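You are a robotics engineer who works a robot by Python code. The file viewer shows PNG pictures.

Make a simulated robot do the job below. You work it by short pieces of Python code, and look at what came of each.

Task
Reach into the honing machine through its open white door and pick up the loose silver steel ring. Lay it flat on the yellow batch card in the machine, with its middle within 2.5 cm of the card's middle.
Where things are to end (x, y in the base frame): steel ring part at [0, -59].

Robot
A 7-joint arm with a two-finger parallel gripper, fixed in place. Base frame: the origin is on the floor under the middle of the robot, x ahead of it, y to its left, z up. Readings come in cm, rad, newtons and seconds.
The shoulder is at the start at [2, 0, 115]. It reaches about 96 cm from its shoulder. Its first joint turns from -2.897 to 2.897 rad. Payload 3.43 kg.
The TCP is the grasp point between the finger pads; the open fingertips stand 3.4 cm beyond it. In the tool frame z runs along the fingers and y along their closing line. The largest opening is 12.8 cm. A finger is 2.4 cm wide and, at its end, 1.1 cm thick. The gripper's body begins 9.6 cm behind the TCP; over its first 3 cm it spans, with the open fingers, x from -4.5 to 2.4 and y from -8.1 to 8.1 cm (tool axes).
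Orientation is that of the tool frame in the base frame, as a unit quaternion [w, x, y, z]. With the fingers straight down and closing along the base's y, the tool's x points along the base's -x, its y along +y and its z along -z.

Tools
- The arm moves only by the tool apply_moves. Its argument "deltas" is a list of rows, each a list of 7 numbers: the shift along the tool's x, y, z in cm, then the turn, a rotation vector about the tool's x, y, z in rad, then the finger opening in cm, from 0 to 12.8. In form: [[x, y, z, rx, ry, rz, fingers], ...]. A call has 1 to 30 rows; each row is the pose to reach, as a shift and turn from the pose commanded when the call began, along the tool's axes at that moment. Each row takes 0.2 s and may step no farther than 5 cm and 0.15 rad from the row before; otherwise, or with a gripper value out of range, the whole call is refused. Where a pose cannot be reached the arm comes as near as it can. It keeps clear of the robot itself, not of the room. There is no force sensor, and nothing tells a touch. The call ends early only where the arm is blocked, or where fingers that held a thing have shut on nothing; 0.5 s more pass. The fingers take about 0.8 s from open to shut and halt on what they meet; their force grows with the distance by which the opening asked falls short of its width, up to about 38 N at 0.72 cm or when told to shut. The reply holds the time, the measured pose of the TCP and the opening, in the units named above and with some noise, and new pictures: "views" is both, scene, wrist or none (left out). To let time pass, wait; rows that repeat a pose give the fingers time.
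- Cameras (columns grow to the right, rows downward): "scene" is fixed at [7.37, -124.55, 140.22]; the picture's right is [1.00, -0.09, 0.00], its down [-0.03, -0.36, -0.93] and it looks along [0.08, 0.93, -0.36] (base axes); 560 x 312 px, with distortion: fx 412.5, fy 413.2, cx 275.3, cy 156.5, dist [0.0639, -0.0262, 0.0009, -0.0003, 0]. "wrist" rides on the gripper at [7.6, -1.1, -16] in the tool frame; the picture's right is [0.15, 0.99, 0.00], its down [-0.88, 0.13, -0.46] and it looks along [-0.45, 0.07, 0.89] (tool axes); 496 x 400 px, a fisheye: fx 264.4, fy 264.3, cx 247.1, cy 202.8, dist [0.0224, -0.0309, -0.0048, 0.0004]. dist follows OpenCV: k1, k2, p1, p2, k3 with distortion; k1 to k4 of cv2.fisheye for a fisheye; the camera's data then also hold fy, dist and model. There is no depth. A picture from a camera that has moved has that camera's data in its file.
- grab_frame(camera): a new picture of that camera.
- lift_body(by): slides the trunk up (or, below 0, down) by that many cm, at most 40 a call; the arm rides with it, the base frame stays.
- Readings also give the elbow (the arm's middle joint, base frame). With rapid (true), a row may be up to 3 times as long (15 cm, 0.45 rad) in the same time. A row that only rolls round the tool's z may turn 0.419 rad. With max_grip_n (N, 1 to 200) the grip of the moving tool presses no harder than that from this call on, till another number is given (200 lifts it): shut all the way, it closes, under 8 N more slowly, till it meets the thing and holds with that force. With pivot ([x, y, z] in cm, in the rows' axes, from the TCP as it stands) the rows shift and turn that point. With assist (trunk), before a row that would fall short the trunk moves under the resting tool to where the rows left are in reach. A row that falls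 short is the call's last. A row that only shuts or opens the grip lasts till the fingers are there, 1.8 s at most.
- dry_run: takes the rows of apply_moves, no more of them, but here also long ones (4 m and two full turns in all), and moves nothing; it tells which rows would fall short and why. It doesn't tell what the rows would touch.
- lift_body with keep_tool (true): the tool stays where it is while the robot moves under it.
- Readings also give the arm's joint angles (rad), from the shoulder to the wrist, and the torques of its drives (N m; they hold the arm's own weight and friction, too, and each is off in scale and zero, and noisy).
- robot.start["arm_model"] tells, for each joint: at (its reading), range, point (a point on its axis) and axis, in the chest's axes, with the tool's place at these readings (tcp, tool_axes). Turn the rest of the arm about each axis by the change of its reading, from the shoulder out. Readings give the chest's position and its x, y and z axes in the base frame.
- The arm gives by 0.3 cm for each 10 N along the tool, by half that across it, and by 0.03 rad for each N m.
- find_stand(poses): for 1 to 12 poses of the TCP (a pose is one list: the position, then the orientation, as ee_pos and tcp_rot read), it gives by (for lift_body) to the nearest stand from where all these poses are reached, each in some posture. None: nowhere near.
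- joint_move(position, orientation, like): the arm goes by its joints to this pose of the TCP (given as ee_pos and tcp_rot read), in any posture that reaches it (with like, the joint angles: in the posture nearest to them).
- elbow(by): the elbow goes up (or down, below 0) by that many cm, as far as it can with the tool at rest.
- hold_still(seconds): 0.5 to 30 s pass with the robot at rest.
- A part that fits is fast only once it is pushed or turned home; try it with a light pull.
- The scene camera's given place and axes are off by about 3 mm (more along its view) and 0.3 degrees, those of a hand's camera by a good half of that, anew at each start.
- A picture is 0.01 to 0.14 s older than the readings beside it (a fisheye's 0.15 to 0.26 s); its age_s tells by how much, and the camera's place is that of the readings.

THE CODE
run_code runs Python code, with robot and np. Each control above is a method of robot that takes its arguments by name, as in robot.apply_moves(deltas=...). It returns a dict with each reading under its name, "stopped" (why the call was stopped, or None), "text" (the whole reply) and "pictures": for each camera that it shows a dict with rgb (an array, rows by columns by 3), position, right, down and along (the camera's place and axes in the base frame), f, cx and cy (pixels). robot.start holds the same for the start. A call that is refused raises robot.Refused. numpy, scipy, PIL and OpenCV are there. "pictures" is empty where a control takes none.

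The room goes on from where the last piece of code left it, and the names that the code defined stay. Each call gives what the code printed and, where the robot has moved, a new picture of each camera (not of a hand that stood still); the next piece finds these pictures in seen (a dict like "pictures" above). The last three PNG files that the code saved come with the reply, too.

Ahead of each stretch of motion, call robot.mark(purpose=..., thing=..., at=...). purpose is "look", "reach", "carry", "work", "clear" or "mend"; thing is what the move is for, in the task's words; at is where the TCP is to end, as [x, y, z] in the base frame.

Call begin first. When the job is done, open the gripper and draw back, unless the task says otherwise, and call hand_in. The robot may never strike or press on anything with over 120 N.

Request:
begin()

```text
The code runs in /workdir/runs/start0.
clock: 0.0
ee_pos: [-1.38, -39.58, 126.7]
tcp_rot: [-0.001, 0.0, 1.0, 0.0]
finger_gap: 12.8
joint angles: [1.475, 0.028, -0.185, 1.621, 0.005, 1.492, -1.66]
joint torques: [0.51, -8.39, 0.13, -10.48, -0.02, 0.09, -0.05]
elbow: [1.66, -4.22, 150.94]
trunk travel left (down, up): [-21.4, 11.0]
chest position: [0.02, 0.0, 115.14]
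chest axes: [[1.0, -0.0002, 0.0], [0.0002, 1.0, 0.0], [0.0, 0.0, 1.0]]
at 0 s; pictures: scene, wrist
```

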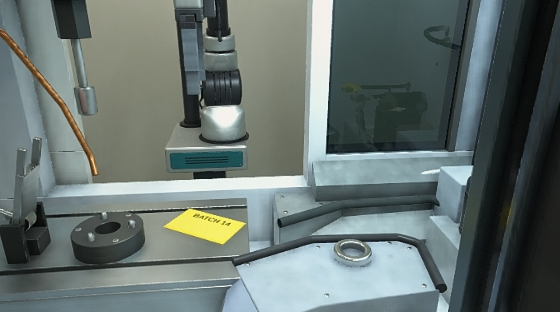

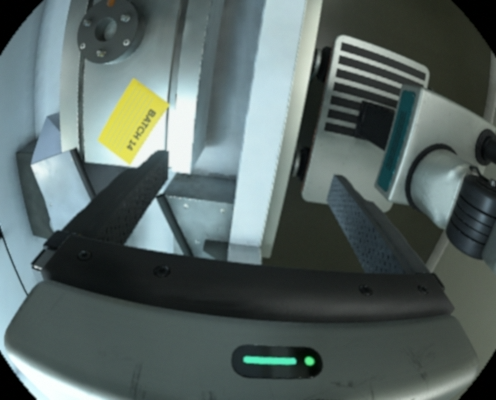

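```python
import cv2, json
from PIL import Image
s=robot.start
print({k:v for k,v in s.items() if k not in('pictures',)})
for k,p in s['pictures'].items():
    print(k,{a:(b if a!='rgb' else b.shape) for a,b in p.items()})
    im=Image.fromarray(p['rgb']); im.resize((im.width*3,im.height*3),Image.LANCZOS).save(k+'0.png')
```

```text
{'stopped': None, 'text': 'clock: 0.0\nee_pos: [-1.38, -39.58, 126.7]\ntcp_rot: [-0.001, 0.0, 1.0, 0.0]\nfinger_gap: 12.8\njoint angles: [1.475, 0.028, -0.185, 1.621, 0.005, 1.492, -1.66]\njoint torques: [0.51, -8.39, 0.13, -10.48, -0.02, 0.09, -0.05]\nelbow: [1.66, -4.22, 150.94]\ntrunk travel left (down, up): [-21.4, 11.0]\nchest position: [0.02, 0.0, 115.14]\nchest axes: [[1.0, -0.0002, 0.0], [0.0002, 1.0, 0.0], [0.0, 0.0, 1.0]]', 'clock': 0.0, 'ee_pos': [-1.38, -39.58, 126.7], 'tcp_rot': [-0.001, 0.0, 1.0, 0.0], 'finger_gap': 12.8, 'joint angles': [1.475, 0.028, -0.185, 1.621, 0.005, 1.492, -1.66], 'joint torques': [0.51, -8.39, 0.13, -10.48, -0.02, 0.09, -0.05], 'elbow': [1.66, -4.22, 150.94], 'trunk travel left (down, up)': [-21.4, 11.0], 'chest position': [0.02, 0.0, 115.14], 'chest axes': [[1.0, -0.0002, 0.0], [0.0002, 1.0, 0.0], [0.0, 0.0, 1.0]], 'arm_model': {'at': [1.4748, 0.02775, -0.18483, 1.62193, 0.00506, 1.49261, -1.65963], 'range': [[-2.86234, 2.86234], [-1.46608, 2.05949], [-2.56563, 2.56563], [0.03491, 2.56563], [-2.86234, 2.86234], [-2.00713, 2.00713], [-3.00197, 3.00197]], 'point': [[2.0, 0.0, -15.0], [2.0, 0.0, 0.0], [2.03, -0.3, 10.8], [1.78, -4.58, 35.89], [0.77, -15.98, 38.6], [-1.34, -39.61, 36.74], [-1.34, -39.61, 29.74]], 'axis': [[0.0, 0.0, -1.0], [0.9954, 0.0958, 0.0], [0.0027, -0.0276, 0.9996], [0.996, -0.0887, -0.0051], [-0.0888, -0.993, -0.0782], [0.996, -0.0891, 0.0], [0.0, 0.0001, -1.0]], 'slides': [False,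 False, False, False, False, False, False], 'tcp': [-1.34, -39.61, 11.64], 'tool_axes': [[-1.0, 0.0003, 0.0], [0.0003, 1.0, 0.0001], [0.0, 0.0001, -1.0]]}}
scene {'position': array([   7.37, -124.55,  140.22]), 'right': array([ 0.996 , -0.0892,  0.    ]), 'down': array([-0.0323, -0.3602, -0.9323]), 'along': array([ 0.0832,  0.9286, -0.3616]), 'f': 412.5, 'cx': 275.3, 'cy': 156.5, 'fy': 413.2, 'dist': array([ 0.0639, -0.0262,  0.0009, -0.0003,  0.    ]), 'model': 'radial', 'age_s': 0.082, 'rgb': (312, 560, 3)}
wrist {'position': array([ -8.81, -40.7 , 142.6 ]), 'right': array([-1.468e-01,  9.892e-01,  5.000e-04]), 'down': array([0.8805, 0.1304, 0.4557]), 'along': array([ 0.4507,  0.0673, -0.8901]), 'f': 264.4, 'cx': 247.1, 'cy': 202.8, 'fy': 264.3, 'dist': array([ 0.0224, -0.0309, -0.0048,  0.0004]), 'model': 'fisheye', 'age_s': 0.209, 'rgb': (400, 496, 3)}
at 0 s; pictures: scene0.png, wrist0.png
```

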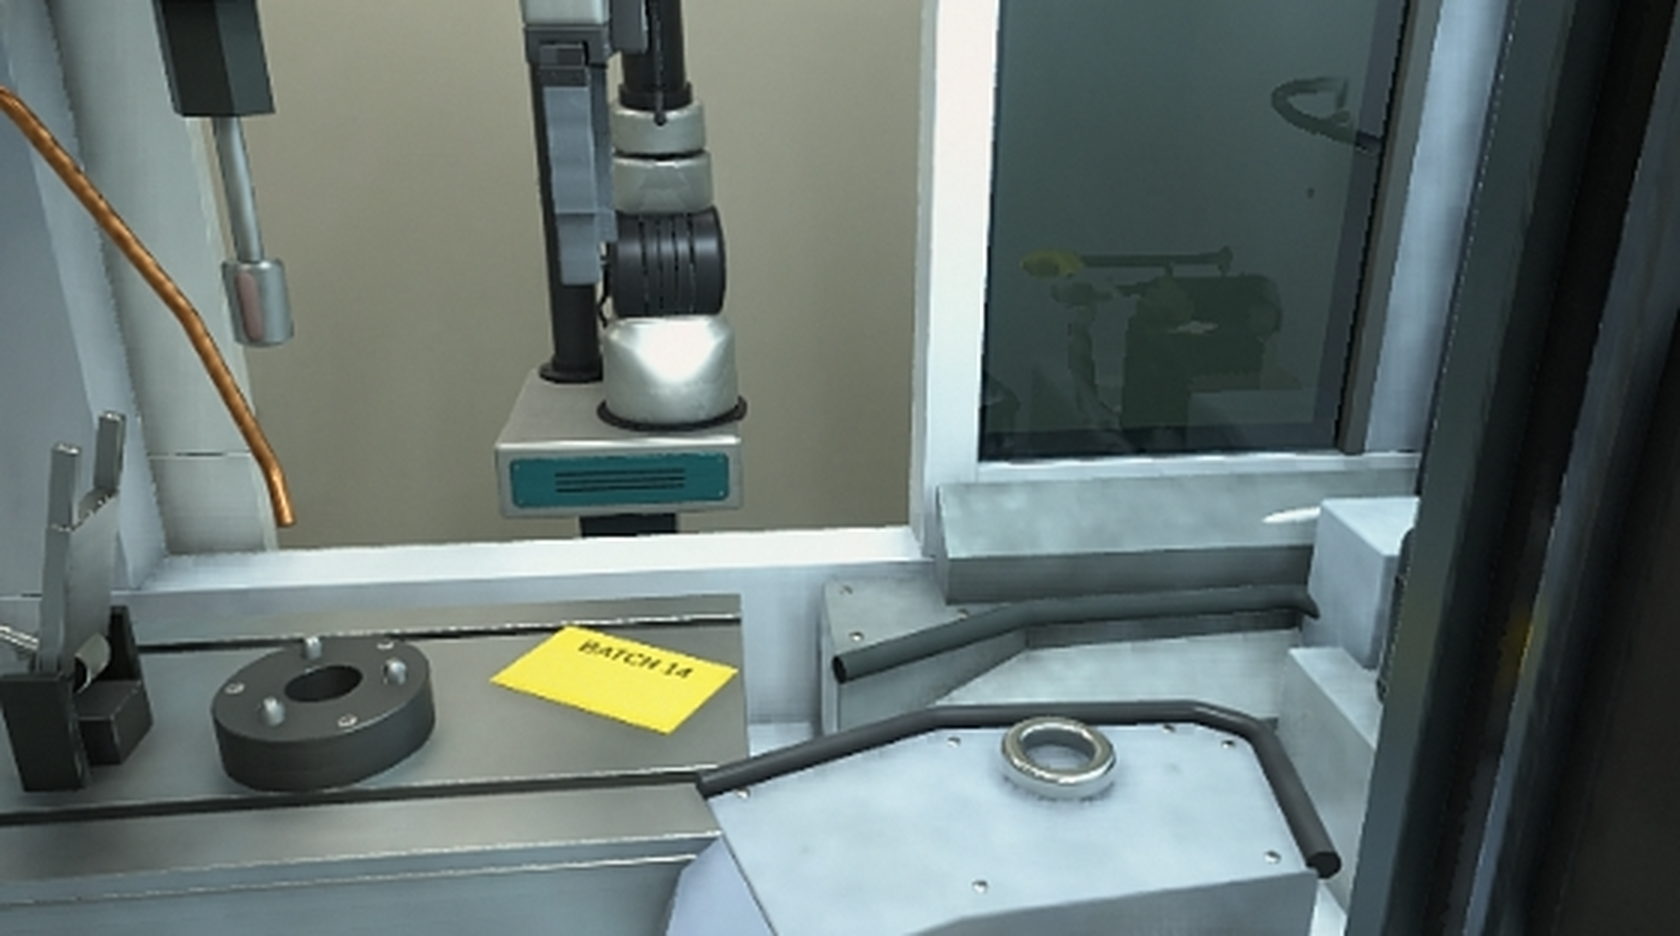

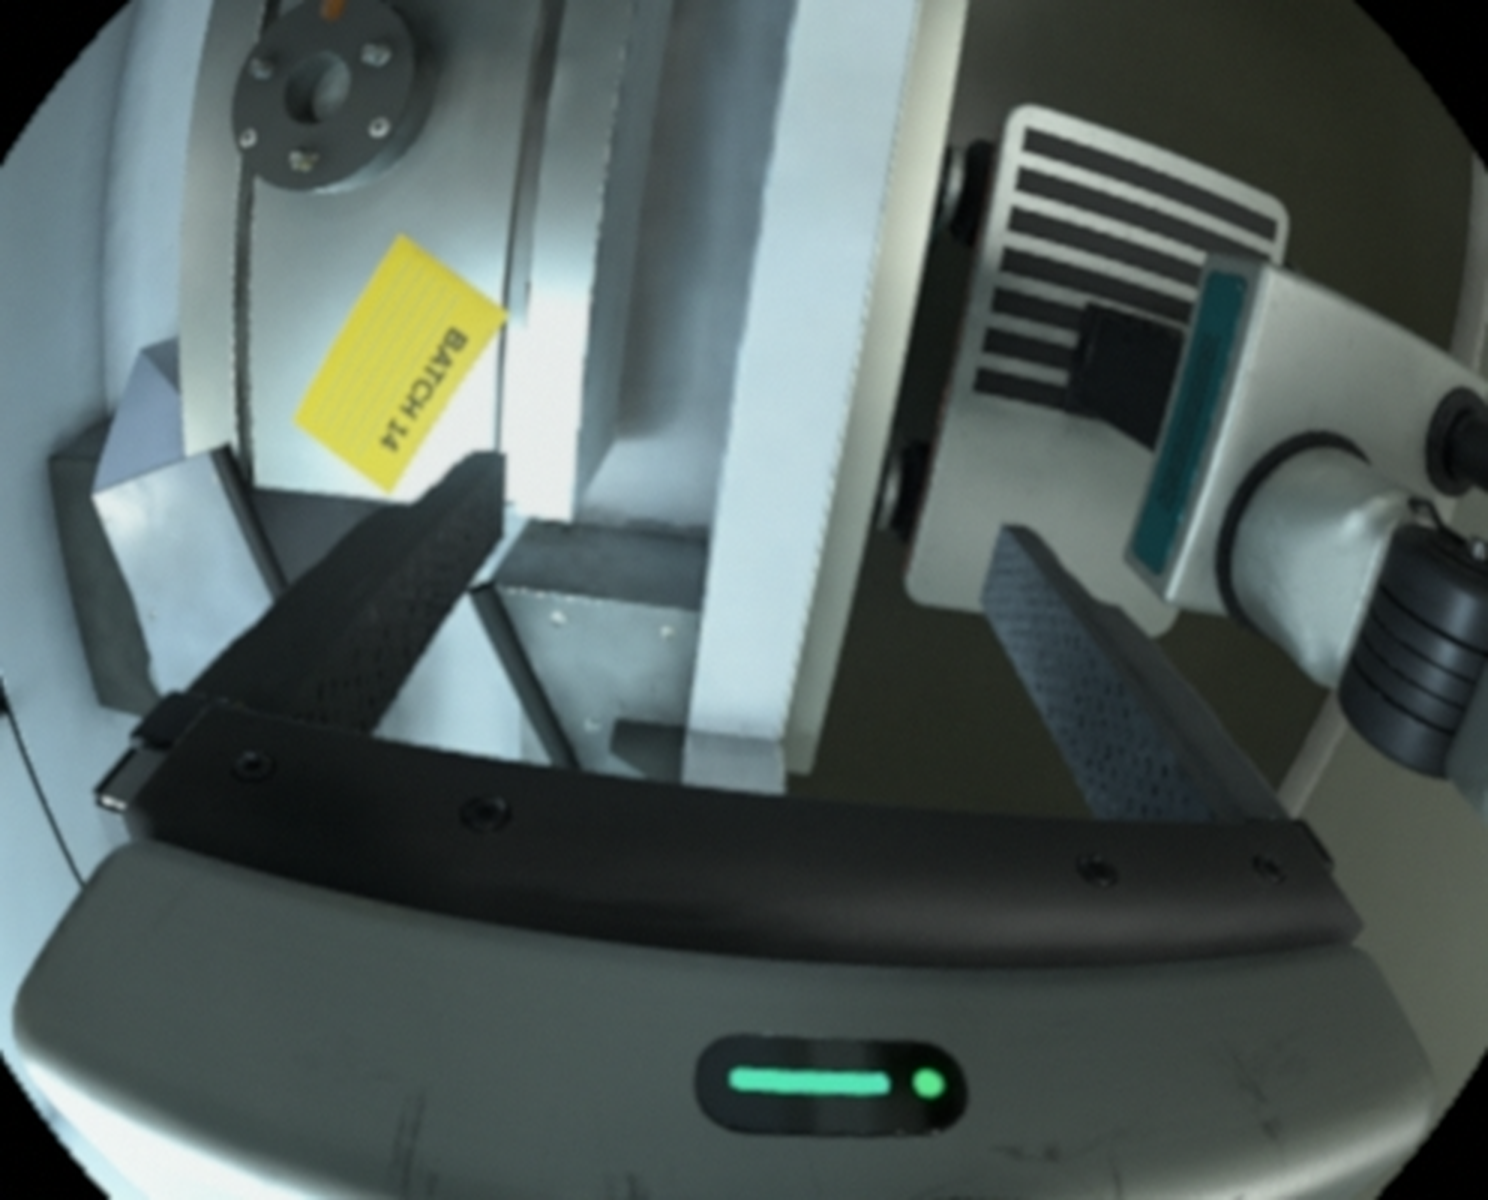

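```python
from scipy.spatial.transform import Rotation as R, Slerp
def K(p): return np.array([[p['f'],0,p['cx']],[0,p['fy'],p['cy']],[0,0,1.]])
def ray(p,uv):
    a=np.array(uv,float).reshape(1,1,2)
    if p['model']=='fisheye': n=cv2.fisheye.undistortPoints(a,K(p),np.array(p['dist'],float))[0,0]
    else: n=cv2.undistortPoints(a,K(p),np.array(p['dist'],float))[0,0]
    d=n[0]*p['right']+n[1]*p['down']+p['along']
    return np.array(p['position'],float),d/np.linalg.norm(d)
def proj(p,X):
    X=np.atleast_2d(np.array(X,float))-p['position']
    C=np.stack([X@p['right'],X@p['down'],X@p['along']],1).reshape(-1,1,3)
    if p['model']=='fisheye': uv,_=cv2.fisheye.projectPoints(C,np.zeros(3),np.zeros(3),K(p),np.array(p['dist'],float))
    else: uv,_=cv2.projectPoints(C,np.zeros(3),np.zeros(3),K(p),np.array(p['dist'],float))
    return uv.reshape(-1,2)
def tri(*obs):
    A=np.zeros((3,3));b=np.zeros(3);rs=[]
    for p,uv in obs:
        o,d=ray(p,uv);M=np.eye(3)-np.outer(d,d);A+=M;b+=M@o;rs.append((o,M))
    X=np.linalg.solve(A,b)
    return X.round(2),[round(float(np.linalg.norm(M@(X-o))),2) for o,M in rs]
def onp(p,uv,ax,v):
    o,d=ray(p,uv);return (o+d*(v-o[ax])/d[ax]).round(2)
u3=lambda a,k=3:((a[0]+.5)/k-.5,(a[1]+.5)/k-.5)
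S0=s['pictures']['scene'];W0=s['pictures']['wrist']
for n,a,b in [('c1',(567,625),(509,317)),('c2',(738,671),(388,494)),('c3',(668,733),(293,420)),('c4',(490,679),(402,233)),
  ('hole',(323,683),(318,88)),('rail end',(702,787),(222,452)),('rail2 end',(840,668),(482,590)),('screw',(856,636),(558,617)),('screw2',(846,590),(668,630)),
  ('sill/door',(922,557),(690,733)),('sill/door out',(910,527),(783,738)),('table corner',(740,594),(572,520)),('nozzle',(286,522),(332,14)),('blockcorner',(775,935),(95,495))]:
    print(n,tri((S0,u3(a)),(W0,u3(b))))
for z in (100,104,106,108,110): print(z,onp(S0,u3((1058,750)),2,z),onp(S0,u3((1002,752)),2,z),onp(S0,u3((1116,757)),2,z))
im=Image.fromarray(S0['rgb']).crop((300,215,420,295)).resize((1200,800),Image.BICUBIC);im.save('a.png')
```

```text
c1 (array([ -3.1 , -52.02, 101.85]), [0.1, 0.1])
c2 (array([  7.67, -58.88, 101.8 ]), [0.21, 0.21])
c3 (array([  3.67, -65.16, 101.8 ]), [0.2, 0.2])
c4 (array([ -7.12, -58.35, 101.84]), [0.28, 0.28])
hole (array([-14.99, -62.78, 104.75]), [0.27, 0.27])
rail end (array([  5.75, -70.55, 102.02]), [0.02, 0.02])
rail2 end (array([ 14.5 , -53.91,  98.81]), [0.07, 0.07])
screw (array([ 16.05, -48.95,  98.33]), [0.15, 0.15])
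screw2 (array([ 16.04, -41.79,  98.25]), [0.21, 0.21])
sill/door (array([ 22.36, -39.57,  99.85]), [0.09, 0.09])
sill/door out (array([ 22.29, -33.29,  99.5 ]), [0.05, 0.05])
table corner (array([  8.07, -47.86, 101.38]), [0.18, 0.18])
nozzle (array([-17.08, -58.23, 112.44]), [0.19, 0.19])
blockcorner (array([  9.05, -82.28, 102.8 ]), [0.1, 0.1])
100 [ 25.77 -65.95 100.  ] [ 22.56 -65.89 100.  ] [ 28.82 -66.88 100.  ]
104 [ 23.94 -71.78 104.  ] [ 21.05 -71.72 104.  ] [ 26.69 -72.62 104.  ]
106 [ 23.02 -74.69 106.  ] [ 20.3  -74.64 106.  ] [ 25.62 -75.48 106.  ]
108 [ 22.11 -77.61 108.  ] [ 19.54 -77.56 108.  ] [ 24.55 -78.35 108.  ]
110 [ 21.19 -80.52 110.  ] [ 18.79 -80.47 110.  ] [ 23.49 -81.22 110.  ]
at 0 s; pictures: a.png
```

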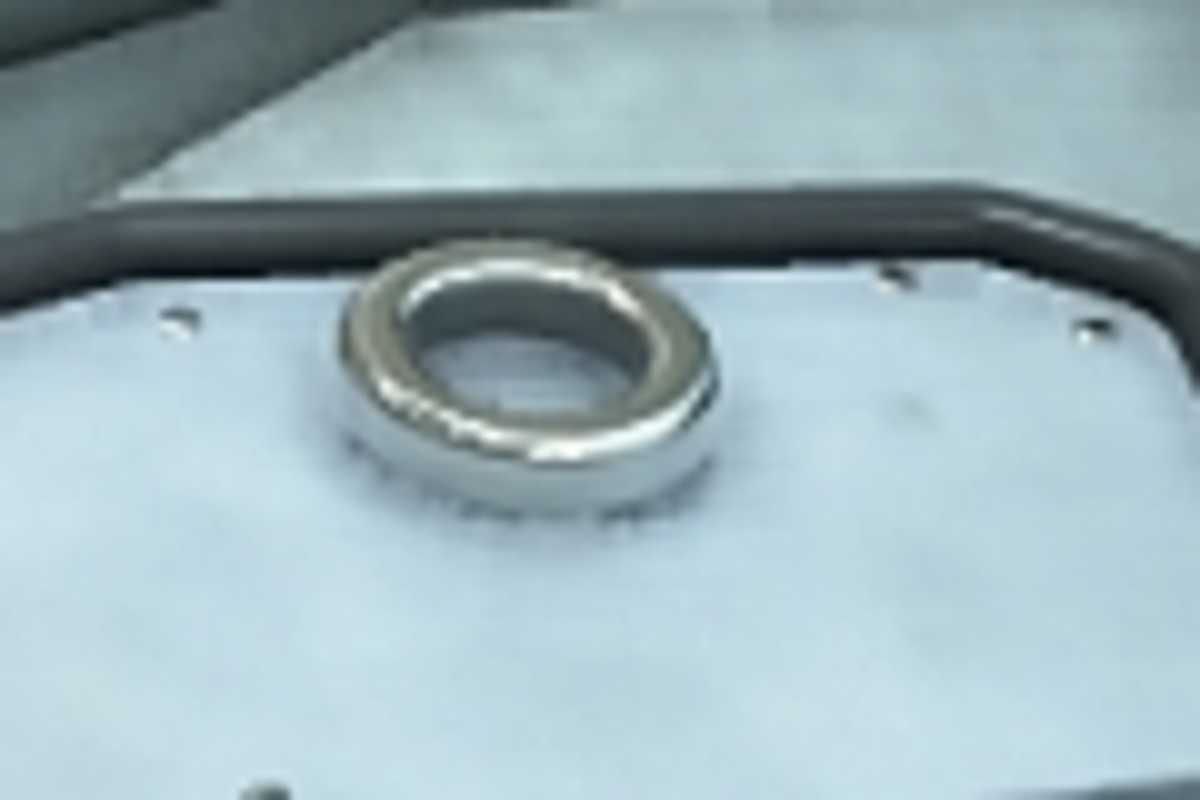

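```python
def q2R(q): return R.from_quat([q[1],q[2],q[3],q[0]])
def R2q(r): q=r.as_quat(); return [float(q[3]),float(q[0]),float(q[1]),float(q[2])]
Rd=q2R([0,0,1,0])
def ori(yaw,lean): return R.from_euler('z',yaw,degrees=True)*Rd*R.from_euler('y',-lean,degrees=True)
print(ori(-73,15).as_matrix().round(2))
cmd=[np.array(s['ee_pos']),q2R(s['tcp_rot'])]
def rows(poses,base=None):
    p0,r0=base or cmd
    return [[*map(float,r0.inv().apply(np.array(p)-p0)),*map(float,(r0.inv()*r).as_rotvec()),float(g)] for p,r,g in poses]
for lean in (0,8,12,15,18,22):
    r=ori(-73,lean); P=np.array([24,-71.3,102.7])-r.apply([0,0,3.0])
    print(lean,P.round(1),robot.find_stand(poses=[[*map(float,P),*R2q(r)]])['text'])
    print(robot.dry_run(deltas=rows([([19,-63,113],r,9),(P+[0,0,4],r,9),(P,r,9)]))['text'])
uc=lambda a:(300+(a[0]+.5)/10-.5,215+(a[1]+.5)/10-.5)
for a in [(130,283),(530,273),(980,260),(180,322),(897,275),(1095,330),(265,795)]: print(a,onp(S0,uc(a),2,102))
for a in [(275,112),(180,112),(260,0),(292,340)]: print(a,onp(S0,u3(a),1,-62.8))
```

```text
[[-0.28  0.96  0.08]
 [ 0.92  0.29 -0.25]
 [-0.26  0.   -0.97]]
0 [ 24.  -71.3 105.7] by: None
would fall short: row 2, 3 (row 2: the arm is stretched; short by 7.4 cm and 0.0 rad; no clear posture reaches the last pose from here; it does with the tool turned by [-0.506, -0.157, 0.0] rad about the base axes; with assist the robot looks for a place from which the rows are in reach)
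8 [ 23.9 -70.9 105.7] by: None
would fall short: row 2, 3 (row 2: the arm is stretched; short by 2.4 cm and 0.0 rad; the last pose is in reach with the trunk moved by 5.0 cm; with assist the robot looks for a place from which the rows are in reach)
12 [ 23.8 -70.7 105.6] by: None
every row is in reach
15 [ 23.8 -70.6 105.6] by: 10.0
every row is in reach
18 [ 23.7 -70.4 105.6] by: 10.0
every row is in reach
22 [ 23.7 -70.2 105.5] by: 10.0
every row is in reach
(130, 283) [ 18.8  -66.39 102.  ]
(530, 273) [ 25.49 -66.65 102.  ]
(980, 260) [ 33.07 -66.86 102.  ]
(180, 322) [ 19.41 -67.59 102.  ]
(897, 275) [ 31.54 -67.19 102.  ]
(1095, 330) [ 34.17 -68.99 102.  ]
(265, 795) [ 18.45 -78.94 102.  ]
(275, 112) [-12.53 -62.8  134.69]
(180, 112) [-16.64 -62.8  134.68]
(260, 0) [-12.37 -62.8  139.45]
(292, 340) [-13.48 -62.8  123.96]
at 0 s; pictures: scene, wrist
```

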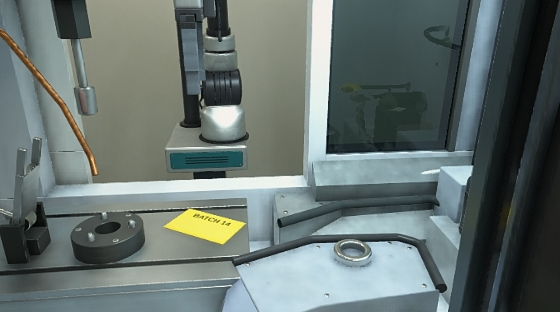

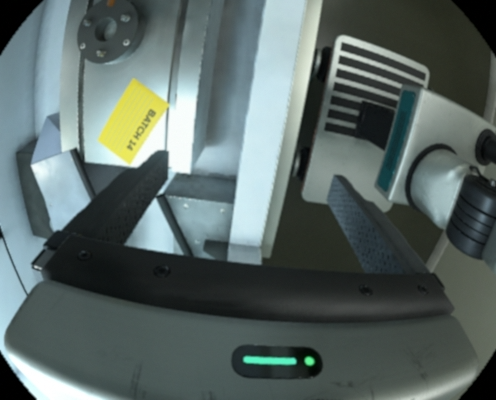

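```python
from scipy.interpolate import CubicSpline
def path(pts,r0,r1,g0,g1,n):
    pts=np.array(pts,float); d=np.r_[0,np.cumsum(np.linalg.norm(np.diff(pts,axis=0),axis=1))];d/=d[-1]
    cs=CubicSpline(d,pts,bc_type='natural'); sl=Slerp([0,1],R.concatenate([r0,r1]))
    v=np.minimum(1,np.minimum(np.arange(1,n+1),np.arange(n,0,-1))/2.5); t=np.clip(np.cumsum(v)/v.sum(),0,1)
    return [(cs(x),sl(x),g0+(g1-g0)*x) for x in t]
def go(ps,**k):
    global last
    last=robot.apply_moves(deltas=rows(ps),**k); print(last['text'])
    if last['stopped'] is None: cmd[0]=np.array(ps[-1][0],float);cmd[1]=ps[-1][1]
    else: cmd[0]=np.array(last['ee_pos']);cmd[1]=q2R(last['tcp_rot'])
    return last
rg=ori(-73,15)
ps=path([cmd[0],[9,-53,118],[21,-66,112]],cmd[1],rg,12.8,8.6,12)
print(robot.dry_run(deltas=rows(ps))['text'])
robot.mark(purpose='reach',thing='steel ring',at=[21,-66,112])
go(ps)
```

```text
every row is in reach
clock: 3.1
ee_pos: [20.95, -66.11, 112.07]
tcp_rot: [0.104, 0.59, 0.797, -0.076]
finger_gap: 8.54
joint angles: [1.155, 0.768, -0.279, 0.99, 0.23, 1.152, -0.127]
joint torques: [1.02, -18.64, -1.05, -10.74, 0.08, -0.13, -0.09]
elbow: [12.26, -25.38, 138.44]
joints allow a turn about the tool's z of: [3.316, -3.142]
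trunk travel left (down, up): [-21.4, 11.0]
chest position: [0.02, 0.0, 115.14]
chest axes: [[1.0, 0.0, 0.0], [0.0, 1.0, 0.0], [0.0, 0.0, 1.0]]
at 3 s; pictures: scene, wrist
```

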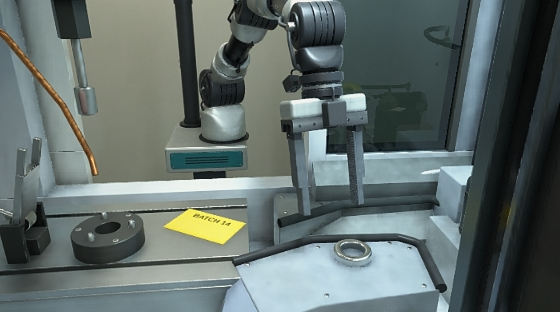

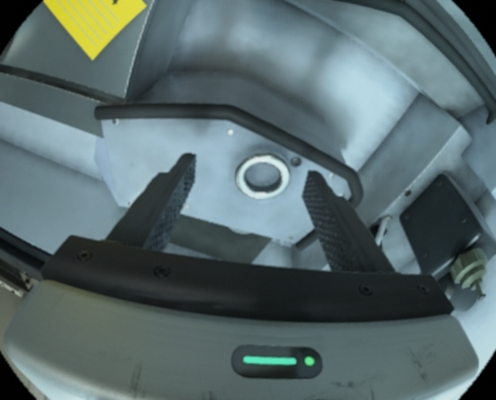

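```python
def avg(cam,n=6):
    ps=[robot.grab_frame(camera=cam)['pictures'][cam] for _ in range(n)]
    p=dict(ps[-1]);p['rgb']=np.mean([q['rgb'] for q in ps],0).round().astype(np.uint8)
    for k in('position','right','down','along'):p[k]=np.mean([q[k] for q in ps],0)
    return p
S1=avg('scene');W1=avg('wrist')
def crop(p,box,k,name):
    im=Image.fromarray(p['rgb']).crop(box);im=im.resize((im.width*k,im.height*k),Image.BICUBIC);im.save(name);return im
crop(W1,(80,80,380,280),5,'a.png');crop(S1,(220,170,460,312),6,'b.png');crop(S1,(170,0,400,230),5,'c.png')
print(W1['position'],W1['along'])
```

```text
[ 16.85 -55.46 125.61] [ 0.2593 -0.6148 -0.7449]
at 3 s; pictures: a.png, b.png, c.png
```

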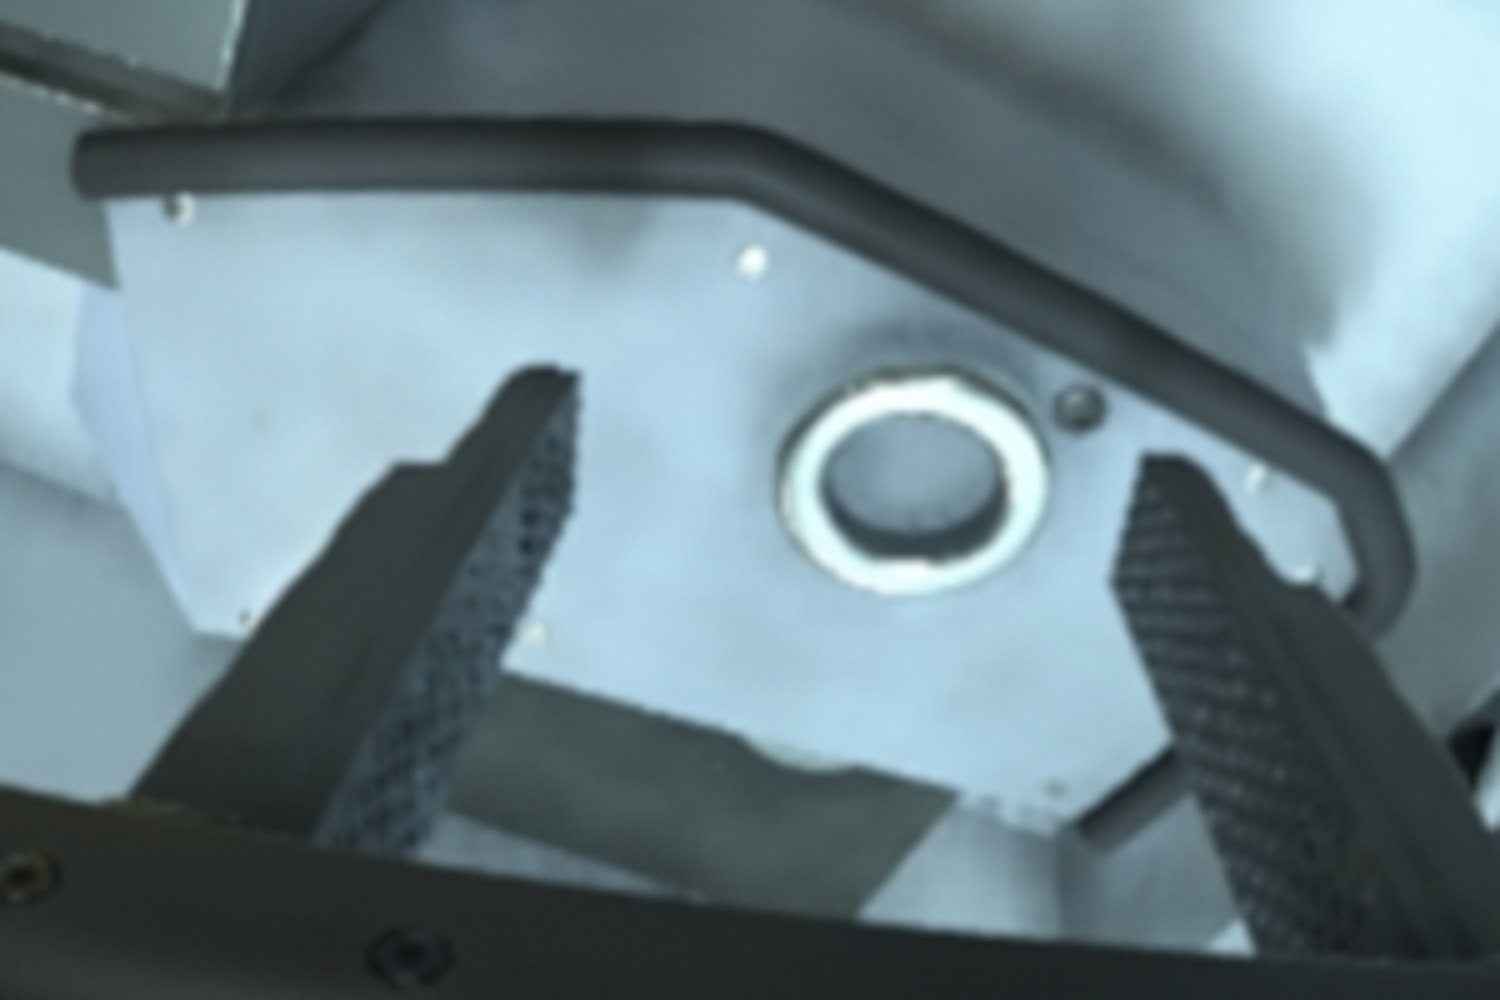

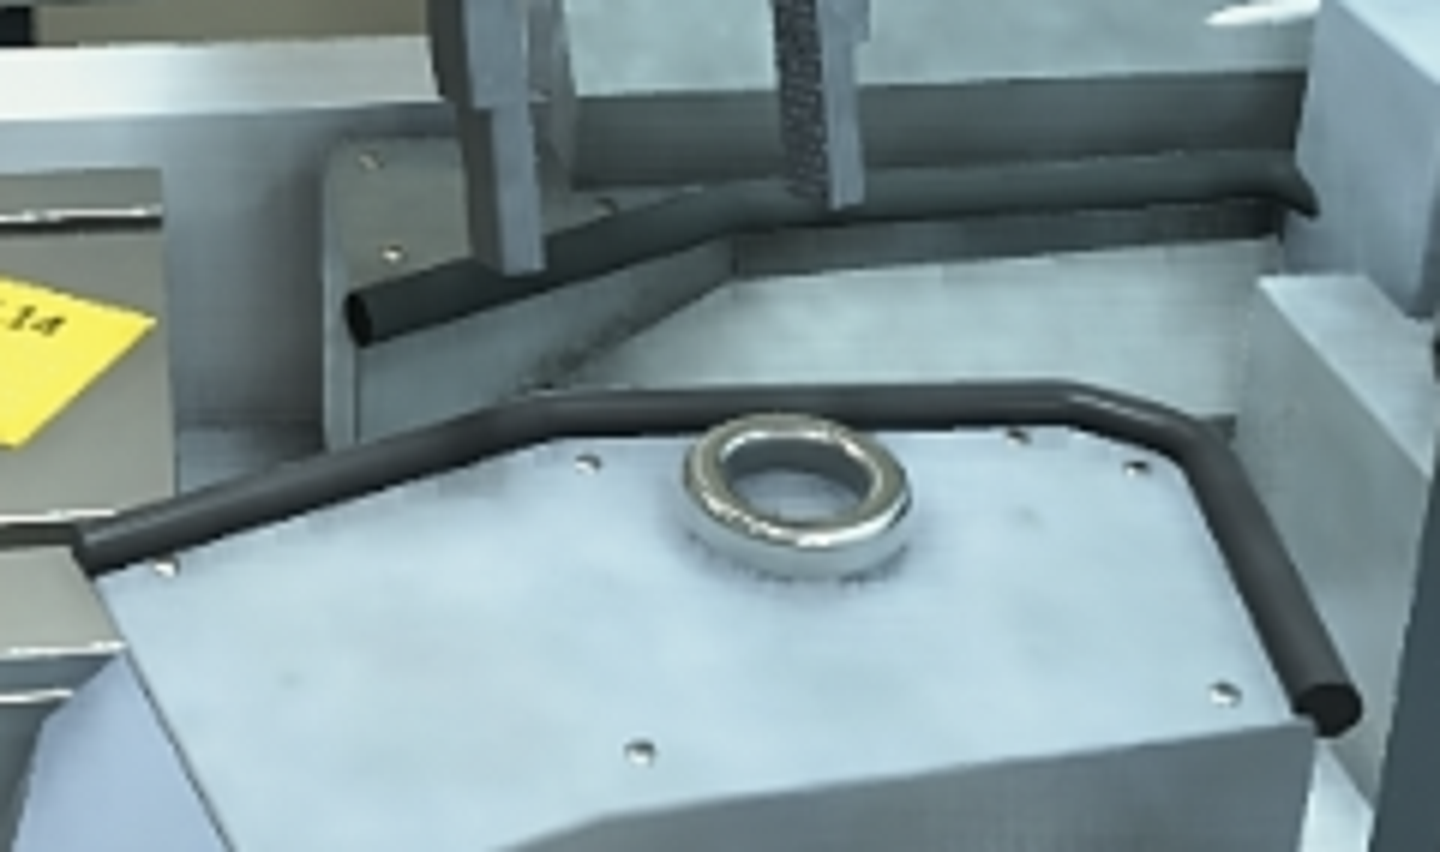

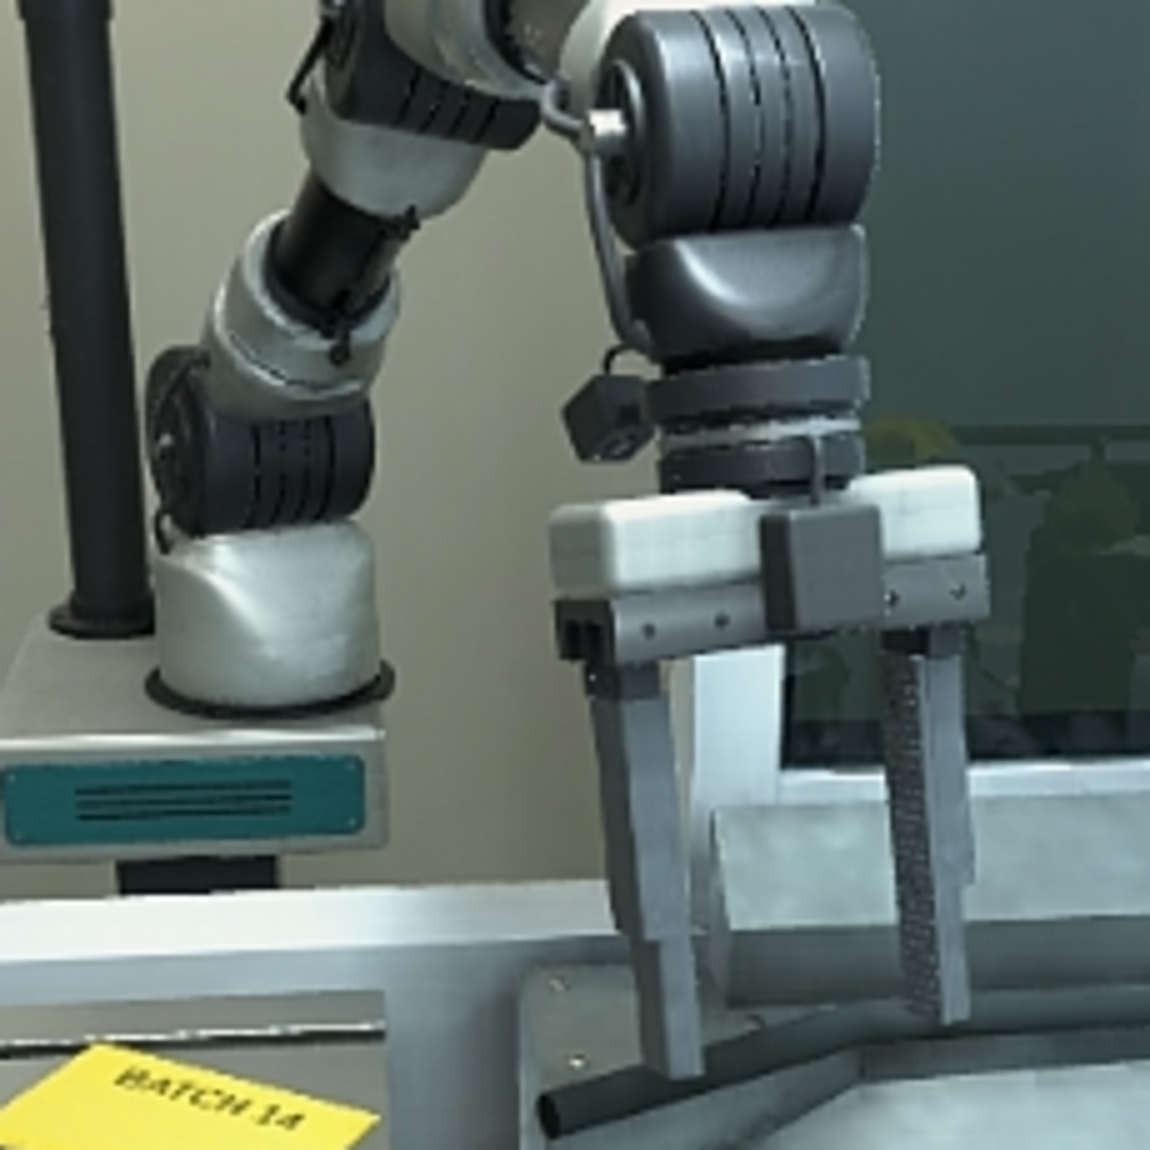

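```python
uw=lambda a:(80+(a[0]+.5)/5-.5,80+(a[1]+.5)/5-.5)
us=lambda a:(220+(a[0]+.5)/6-.5,170+(a[1]+.5)/6-.5)
pairs=[('s1',(166,568),(179,208)),('s2',(587,463),(752,260)),('s3',(1018,436),(1259,477)),('s4',(1137,467),(1306,575)),('s5',(1224,693),(1054,786)),('s6',(640,752),(536,633)),('spot',(290,680),(262,418)),('ringtop',(797,474),(914,487))]
for n,a,b in pairs: print(n,tri((S1,us(a)),(W1,uw(b))))
print('card c3',tri((S1,u3((668,733))),(W1,(92.5,59.5))),tri((W0,u3((293,420))),(W1,(92.5,59.5))))
P=np.array(last['ee_pos']);r=q2R(last['tcp_rot']);g=last['finger_gap']/2
for sy in(-1,1):
  for sx in(-1.2,1.2):
    for t in (0,1.1):
      X=P+r.apply([sx,sy*(g+t),3.4]);print(sy,sx,t,X.round(2),((proj(S1,X)[0]-[220,170]+.5)*6).round(),((proj(W1,X)[0]-[80,80]+.5)*5).round())
```

```text
s1 (array([  7.79, -70.96, 101.8 ]), [0.06, 0.06])
s2 (array([ 19.51, -67.27, 101.79]), [0.06, 0.06])
s3 (array([ 31.7 , -66.95, 101.84]), [0.07, 0.07])
s4 (array([ 34.41, -68.69, 101.89]), [0.12, 0.12])
s5 (array([ 32.84, -77.9 , 101.89]), [0.18, 0.18])
s6 (array([ 18.55, -78.98, 101.89]), [0.07, 0.07])
spot (array([ 10.66, -75.63, 101.78]), [0.03, 0.03])
ringtop (array([ 24.54, -70.04, 103.02]), [0.06, 0.06])
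card c3 (array([  3.76, -64.98, 101.8 ]), [0.11, 0.11]) (array([  3.52, -65.14, 101.66]), [0.1, 0.1])
-1 -1.2 0 [ 17.46 -69.3  109.08] [535. 267.] [545. 516.]
-1 -1.2 1.1 [ 16.41 -69.62 109.08] [496. 275.] [479. 508.]
-1 1.2 0 [ 16.79 -67.08 108.47] [495. 247.] [554. 375.]
-1 1.2 1.1 [ 15.73 -67.4  108.47] [458. 255.] [486. 367.]
1 -1.2 0 [ 25.63 -66.8  109.1 ] [822. 208.] [1064.  587.]
1 -1.2 1.1 [ 26.68 -66.48 109.1 ] [858. 201.] [1127.  596.]
1 1.2 0 [ 24.95 -64.58 108.48] [775. 191.] [1096.  451.]
1 1.2 1.1 [ 26.01 -64.26 108.48] [809. 184.] [1162.  462.]
at 3 s; pictures: none, as the robot has not moved
```

```python
print(robot.grab_frame(camera='wrist')['text'])
L=tri((S1,us((543,268))),(W1,uw((575,510))));Rr=tri((S1,us((832,208))),(W1,uw((1110,585))));print(L,Rr)
mid=(L[0]+Rr[0])/2; off=mid-(cmd[0]+cmd[1].apply([-1.2,0,3.4]));print('off',off,cmd[1].inv().apply(off))
from PIL import ImageDraw
def overlay(p,box,k,name,curves):
    im=crop(p,box,k,name);d=ImageDraw.Draw(im)
    for c,col in curves:
        for u in (proj(p,c)-box[:2]+.5)*k-.5: d.ellipse([u[0]-2,u[1]-2,u[0]+2,u[1]+2],fill=col)
    im.save(name)
th=np.linspace(0,2*np.pi,48)
circ=lambda c,r_,z:np.stack([c[0]+r_*np.cos(th),c[1]+r_*np.sin(th),z+0*th],1)
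c=(24.54,-70.04)
cv=[(circ(c,2.9,102.8),'red'),(circ(c,2.9,101.9),'blue'),(circ(c,1.85,102.8),'lime')]
overlay(S1,(320,228,385,278),16,'a.png',cv);overlay(W1,(220,135,310,215),12,'b.png',cv)
print('bolt',onp(W1,uw((1080,408)),2,101.9),onp(W1,uw((1106,408)),2,101.9),'rail',onp(W1,uw((1100,380)),2,102.2))
```

```text
taken
(array([ 17.81, -69.08, 108.91]), [0.09, 0.09]) (array([ 26.18, -66.45, 108.97]), [0.18, 0.18])
off [ 0.3988261   0.18499696 -0.08643504] [0.08062409 0.43548717 0.06788098]
bolt [ 27.17 -67.3  101.9 ] [ 27.67 -67.04 101.9 ] rail [ 27.05 -66.36 102.2 ]
at 3 s; pictures: a.png, b.png
```

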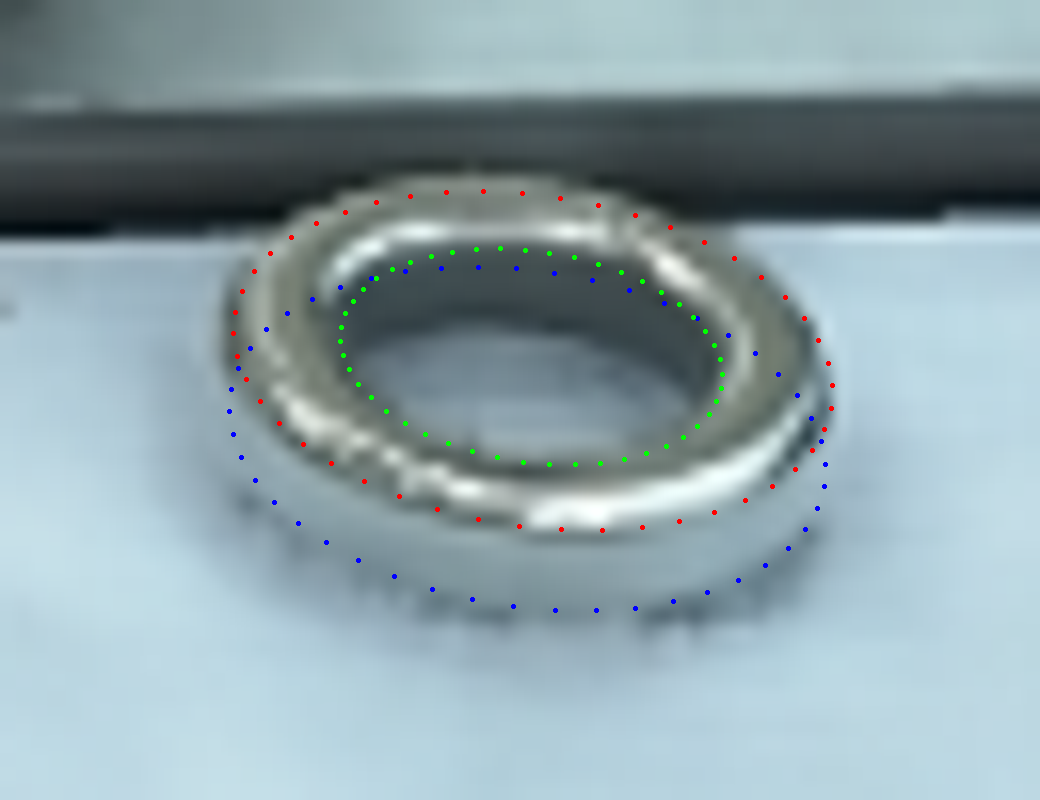

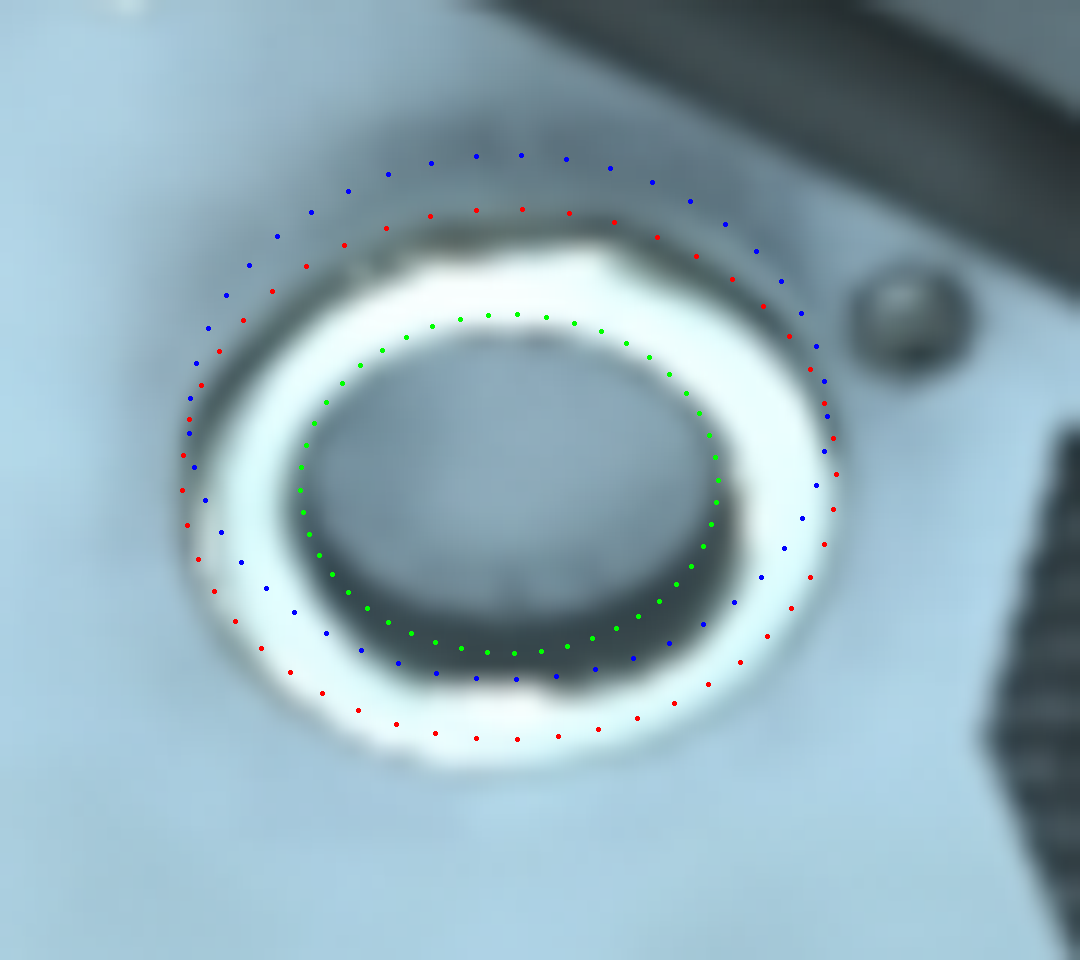

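```python
am=s['arm_model']
def fk(q,chest=(0.02,0,115.14)):
    pts=np.array(am['point']+[am['tcp']],float);ax=np.array(am['axis'],float);T=np.array(am['tool_axes'],float)
    for i in range(7):
        r=R.from_rotvec(ax[i]/np.linalg.norm(ax[i])*(q[i]-am['at'][i]))
        pts[i+1:]=r.apply(pts[i+1:]-pts[i])+pts[i]
        if i<6: ax[i+1:]=r.apply(ax[i+1:])
        T=r.apply(T)
    return pts+chest,ax,R.from_matrix(T.T)
def ik(q,P,r):
    q=np.array(q,float)
    for _ in range(300):
        pts,ax,rr=fk(q);e=np.r_[(P-pts[-1])/100,(r*rr.inv()).as_rotvec()]
        J=np.array([np.r_[np.cross(ax[i],pts[-1]-pts[i])/100,ax[i]] for i in range(7)]).T
        q+=0.05*J.T@np.linalg.solve(J@J.T+1e-5*np.eye(6),e)
    return q
q=last['joint angles'];pts,ax,rr=fk(q);print(pts.round(1))
for a in [(922,0),(935,0),(917,250),(928,250)]: print(a,onp(S0,u3(a),1,-33.3),onp(S0,u3(a),1,-39.6))
def ring3(c,a,rad):
    u=np.cross(a,[0,0,1]);u/=np.linalg.norm(u);v=np.cross(a,u);return c+rad*(np.outer(np.cos(th),u)+np.outer(np.sin(th),v))
overlay(S1,(190,0,360,110),8,'a.png',[(ring3(pts[4],ax[4],4.3),'red'),(ring3(pts[2],ax[2],4.3),'red'),(np.linspace(pts[3],pts[5],30),'lime'),(np.linspace(pts[3]-5*ax[3],pts[3]+5*ax[3],11),'yellow')])
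def clear(pts):
    seg=np.r_[np.linspace(pts[1],pts[3],80),np.linspace(pts[3],pts[5],80)]
    return [round(float(np.min(np.linalg.norm(seg[:,:2]-c,axis=1))),1) for c in ([22.3,-33.3],[22.3,-39.6])]
for yaw,lean in[(-73,15),(-78,13),(-78,15),(-82,13),(-82,15)]:
    r=ori(yaw,lean);P=np.array([24.15,-70.25,102.5])-r.apply([0,0,3.15])
    q1=ik(q,P,r);p1=fk(q1)[0]
    q0=ik([1.29,0.76,0,0.99,0,1.15,0],P,r);p0=fk(q0)[0]
    print(yaw,lean,q1.round(2),p1[3].round(1),clear(p1),'| upright elbow',p0[3].round(1),clear(p0))
print(clear(pts))
```

```text
[[  2.    0.  100.1]
 [  2.    0.  115.1]
 [  5.1  -6.9 122.9]
 [ 12.2 -25.6 138.6]
 [ 15.  -36.9 140.3]
 [ 19.2 -60.  136.4]
 [ 19.7 -61.7 129.6]
 [ 21.1 -66.  112.1]]
(922, 0) [ 22.15 -33.3  139.32] [ 21.13 -39.6  139.38]
(935, 0) [ 23.06 -33.3  139.31] [ 21.98 -39.6  139.38]
(917, 250) [ 22.3  -33.3  122.08] [ 21.27 -39.6  123.33]
(928, 250) [ 23.13 -33.3  122.06] [ 22.04 -39.6  123.32]
-73 15 [ 1.16  0.96 -0.27  0.82  0.24  1.12 -0.09] [ 13.8 -29.2 133. ] [7.3, 5.8] | upright elbow [ 11.4 -29.9 133.2] [9.3, 7.4]
-78 13 [ 1.15  1.01 -0.29  0.72  0.24  1.21  0.02] [ 14.2 -30.  131.4] [7.1, 5.5] | upright elbow [ 12.1 -30.6 131.7] [8.8, 6.9]
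-78 15 [ 1.14  0.96 -0.29  0.82  0.24  1.12  0.01] [ 14.3 -29.1 132.9] [6.8, 5.3] | upright elbow [ 12.  -29.7 133.2] [8.7, 6.8]
-82 13 [ 1.14  1.01 -0.31  0.72  0.24  1.21  0.09] [ 14.5 -29.9 131.2] [6.7, 5.1] | upright elbow [ 12.5 -30.5 131.5] [8.5, 6.5]
-82 15 [ 1.12  0.97 -0.32  0.81  0.24  1.13  0.08] [ 14.7 -29.  132.7] [6.3, 4.8] | upright elbow [ 12.4 -29.7 133.1] [8.3, 6.4]
[8.3, 7.1]
at 3 s; pictures: a.png
```

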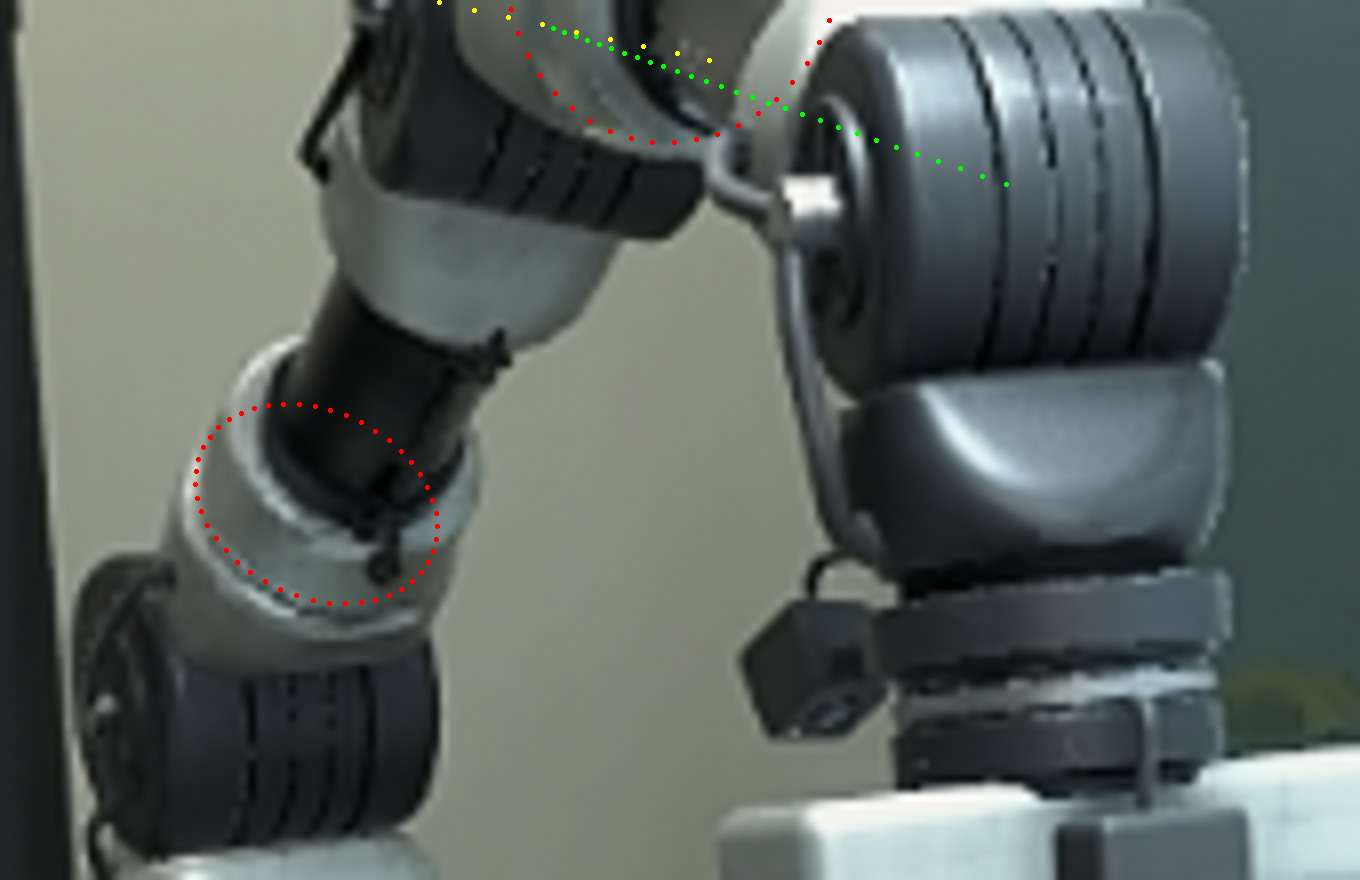

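```python
rg=ori(-80,13.5)
G=np.array([24.1,-70.28,102.6])-rg.apply([0,0,3.1]);print(G)
Pre=G-rg.apply([0,0,3.6])
qt=ik([1.42,0.76,0.25,0.99,-0.2,1.15,0.15],Pre,rg);print(qt.round(2),Pre)
ok=True
for t in np.linspace(0,1,6):
    p=fk(np.array(q)*(1-t)+qt*t)[0];print(p[-1].round(1),p[3].round(1),clear(p));ok&=min(clear(p))>6.8 and p[-1][2]>108.8
print(clear(fk(ik(qt,G,rg))[0]))
if ok:
    robot.mark(purpose='reach',thing='steel ring',at=[*map(float,Pre)])
    last=robot.joint_move(position=[*map(float,Pre)],orientation=R2q(rg),like=[*map(float,qt)]);print(last['text'])
    cmd[:]=[Pre,rg]
```

```text
[ 23.97433418 -69.56731371 105.61434675]
[ 1.33  0.94  0.22  0.74 -0.23  1.24  0.22] [ 23.82839967 -68.73967801 109.11487847]
[ 21.1 -66.  112.1] [ 12.2 -25.6 138.6] [8.3, 7.1]
[ 22.1 -66.3 111.1] [ 12.  -26.6 137.6] [8.4, 6.8]
[ 22.9 -66.8 110.3] [ 11.6 -27.5 136.5] [8.6, 6.8]
[ 23.4 -67.3 109.7] [ 11.2 -28.5 135.5] [9.0, 7.0]
[ 23.8 -68.  109.3] [ 10.7 -29.3 134.5] [9.5, 7.4]
[ 23.8 -68.7 109.1] [ 10.2 -30.1 133.4] [10.2, 7.9]
[10.3, 8.1]
at 3 s; pictures: none, as the robot has not moved
```

```python
robot.mark(purpose='reach',thing='steel ring',at=[*map(float,Pre)])
last=robot.joint_move(position=[*map(float,Pre)],orientation=R2q(rg),like=[*map(float,qt)]);print(last['text'])
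cmd[:]=[Pre,rg]
print(clear(fk(last['joint angles'])[0]))
S2=avg('scene');W2=avg('wrist')
def tips(P,r,g): return np.array([P+r.apply([sx,sy*g/2,3.4]) for sx in(-1.2,1.2) for sy in(-1,1)])
c=(24.5,-70.1)
cv=[(circ(c,2.95,102.9),'red'),(tips(Pre+off,rg,8.8),'lime'),(tips(G+off,rg,8.8),'yellow'),(tips(G+off,rg,5.9),'blue')]
overlay(S2,(300,190,410,285),10,'a.png',cv);overlay(W2,(160,100,360,260),6,'b.png',cv)
```

```text
clock: 4.5
ee_pos: [23.75, -68.7, 109.01]
tcp_rot: [0.091, 0.638, 0.761, -0.076]
finger_gap: 8.54
joint angles: [1.325, 0.939, 0.197, 0.742, -0.209, 1.239, 0.215]
joint torques: [0.74, -20.48, 1.56, -10.47, -0.09, -0.24, 0.0]
elbow: [10.61, -29.87, 133.43]
trunk travel left (down, up): [-21.4, 11.0]
chest position: [0.01, 0.0, 115.11]
chest axes: [[1.0, 0.0, 0.0001], [0.0, 1.0, 0.0], [-0.0001, 0.0, 1.0]]
[10.1, 7.8]
at 4 s; pictures: scene, wrist, a.png, b.png
```

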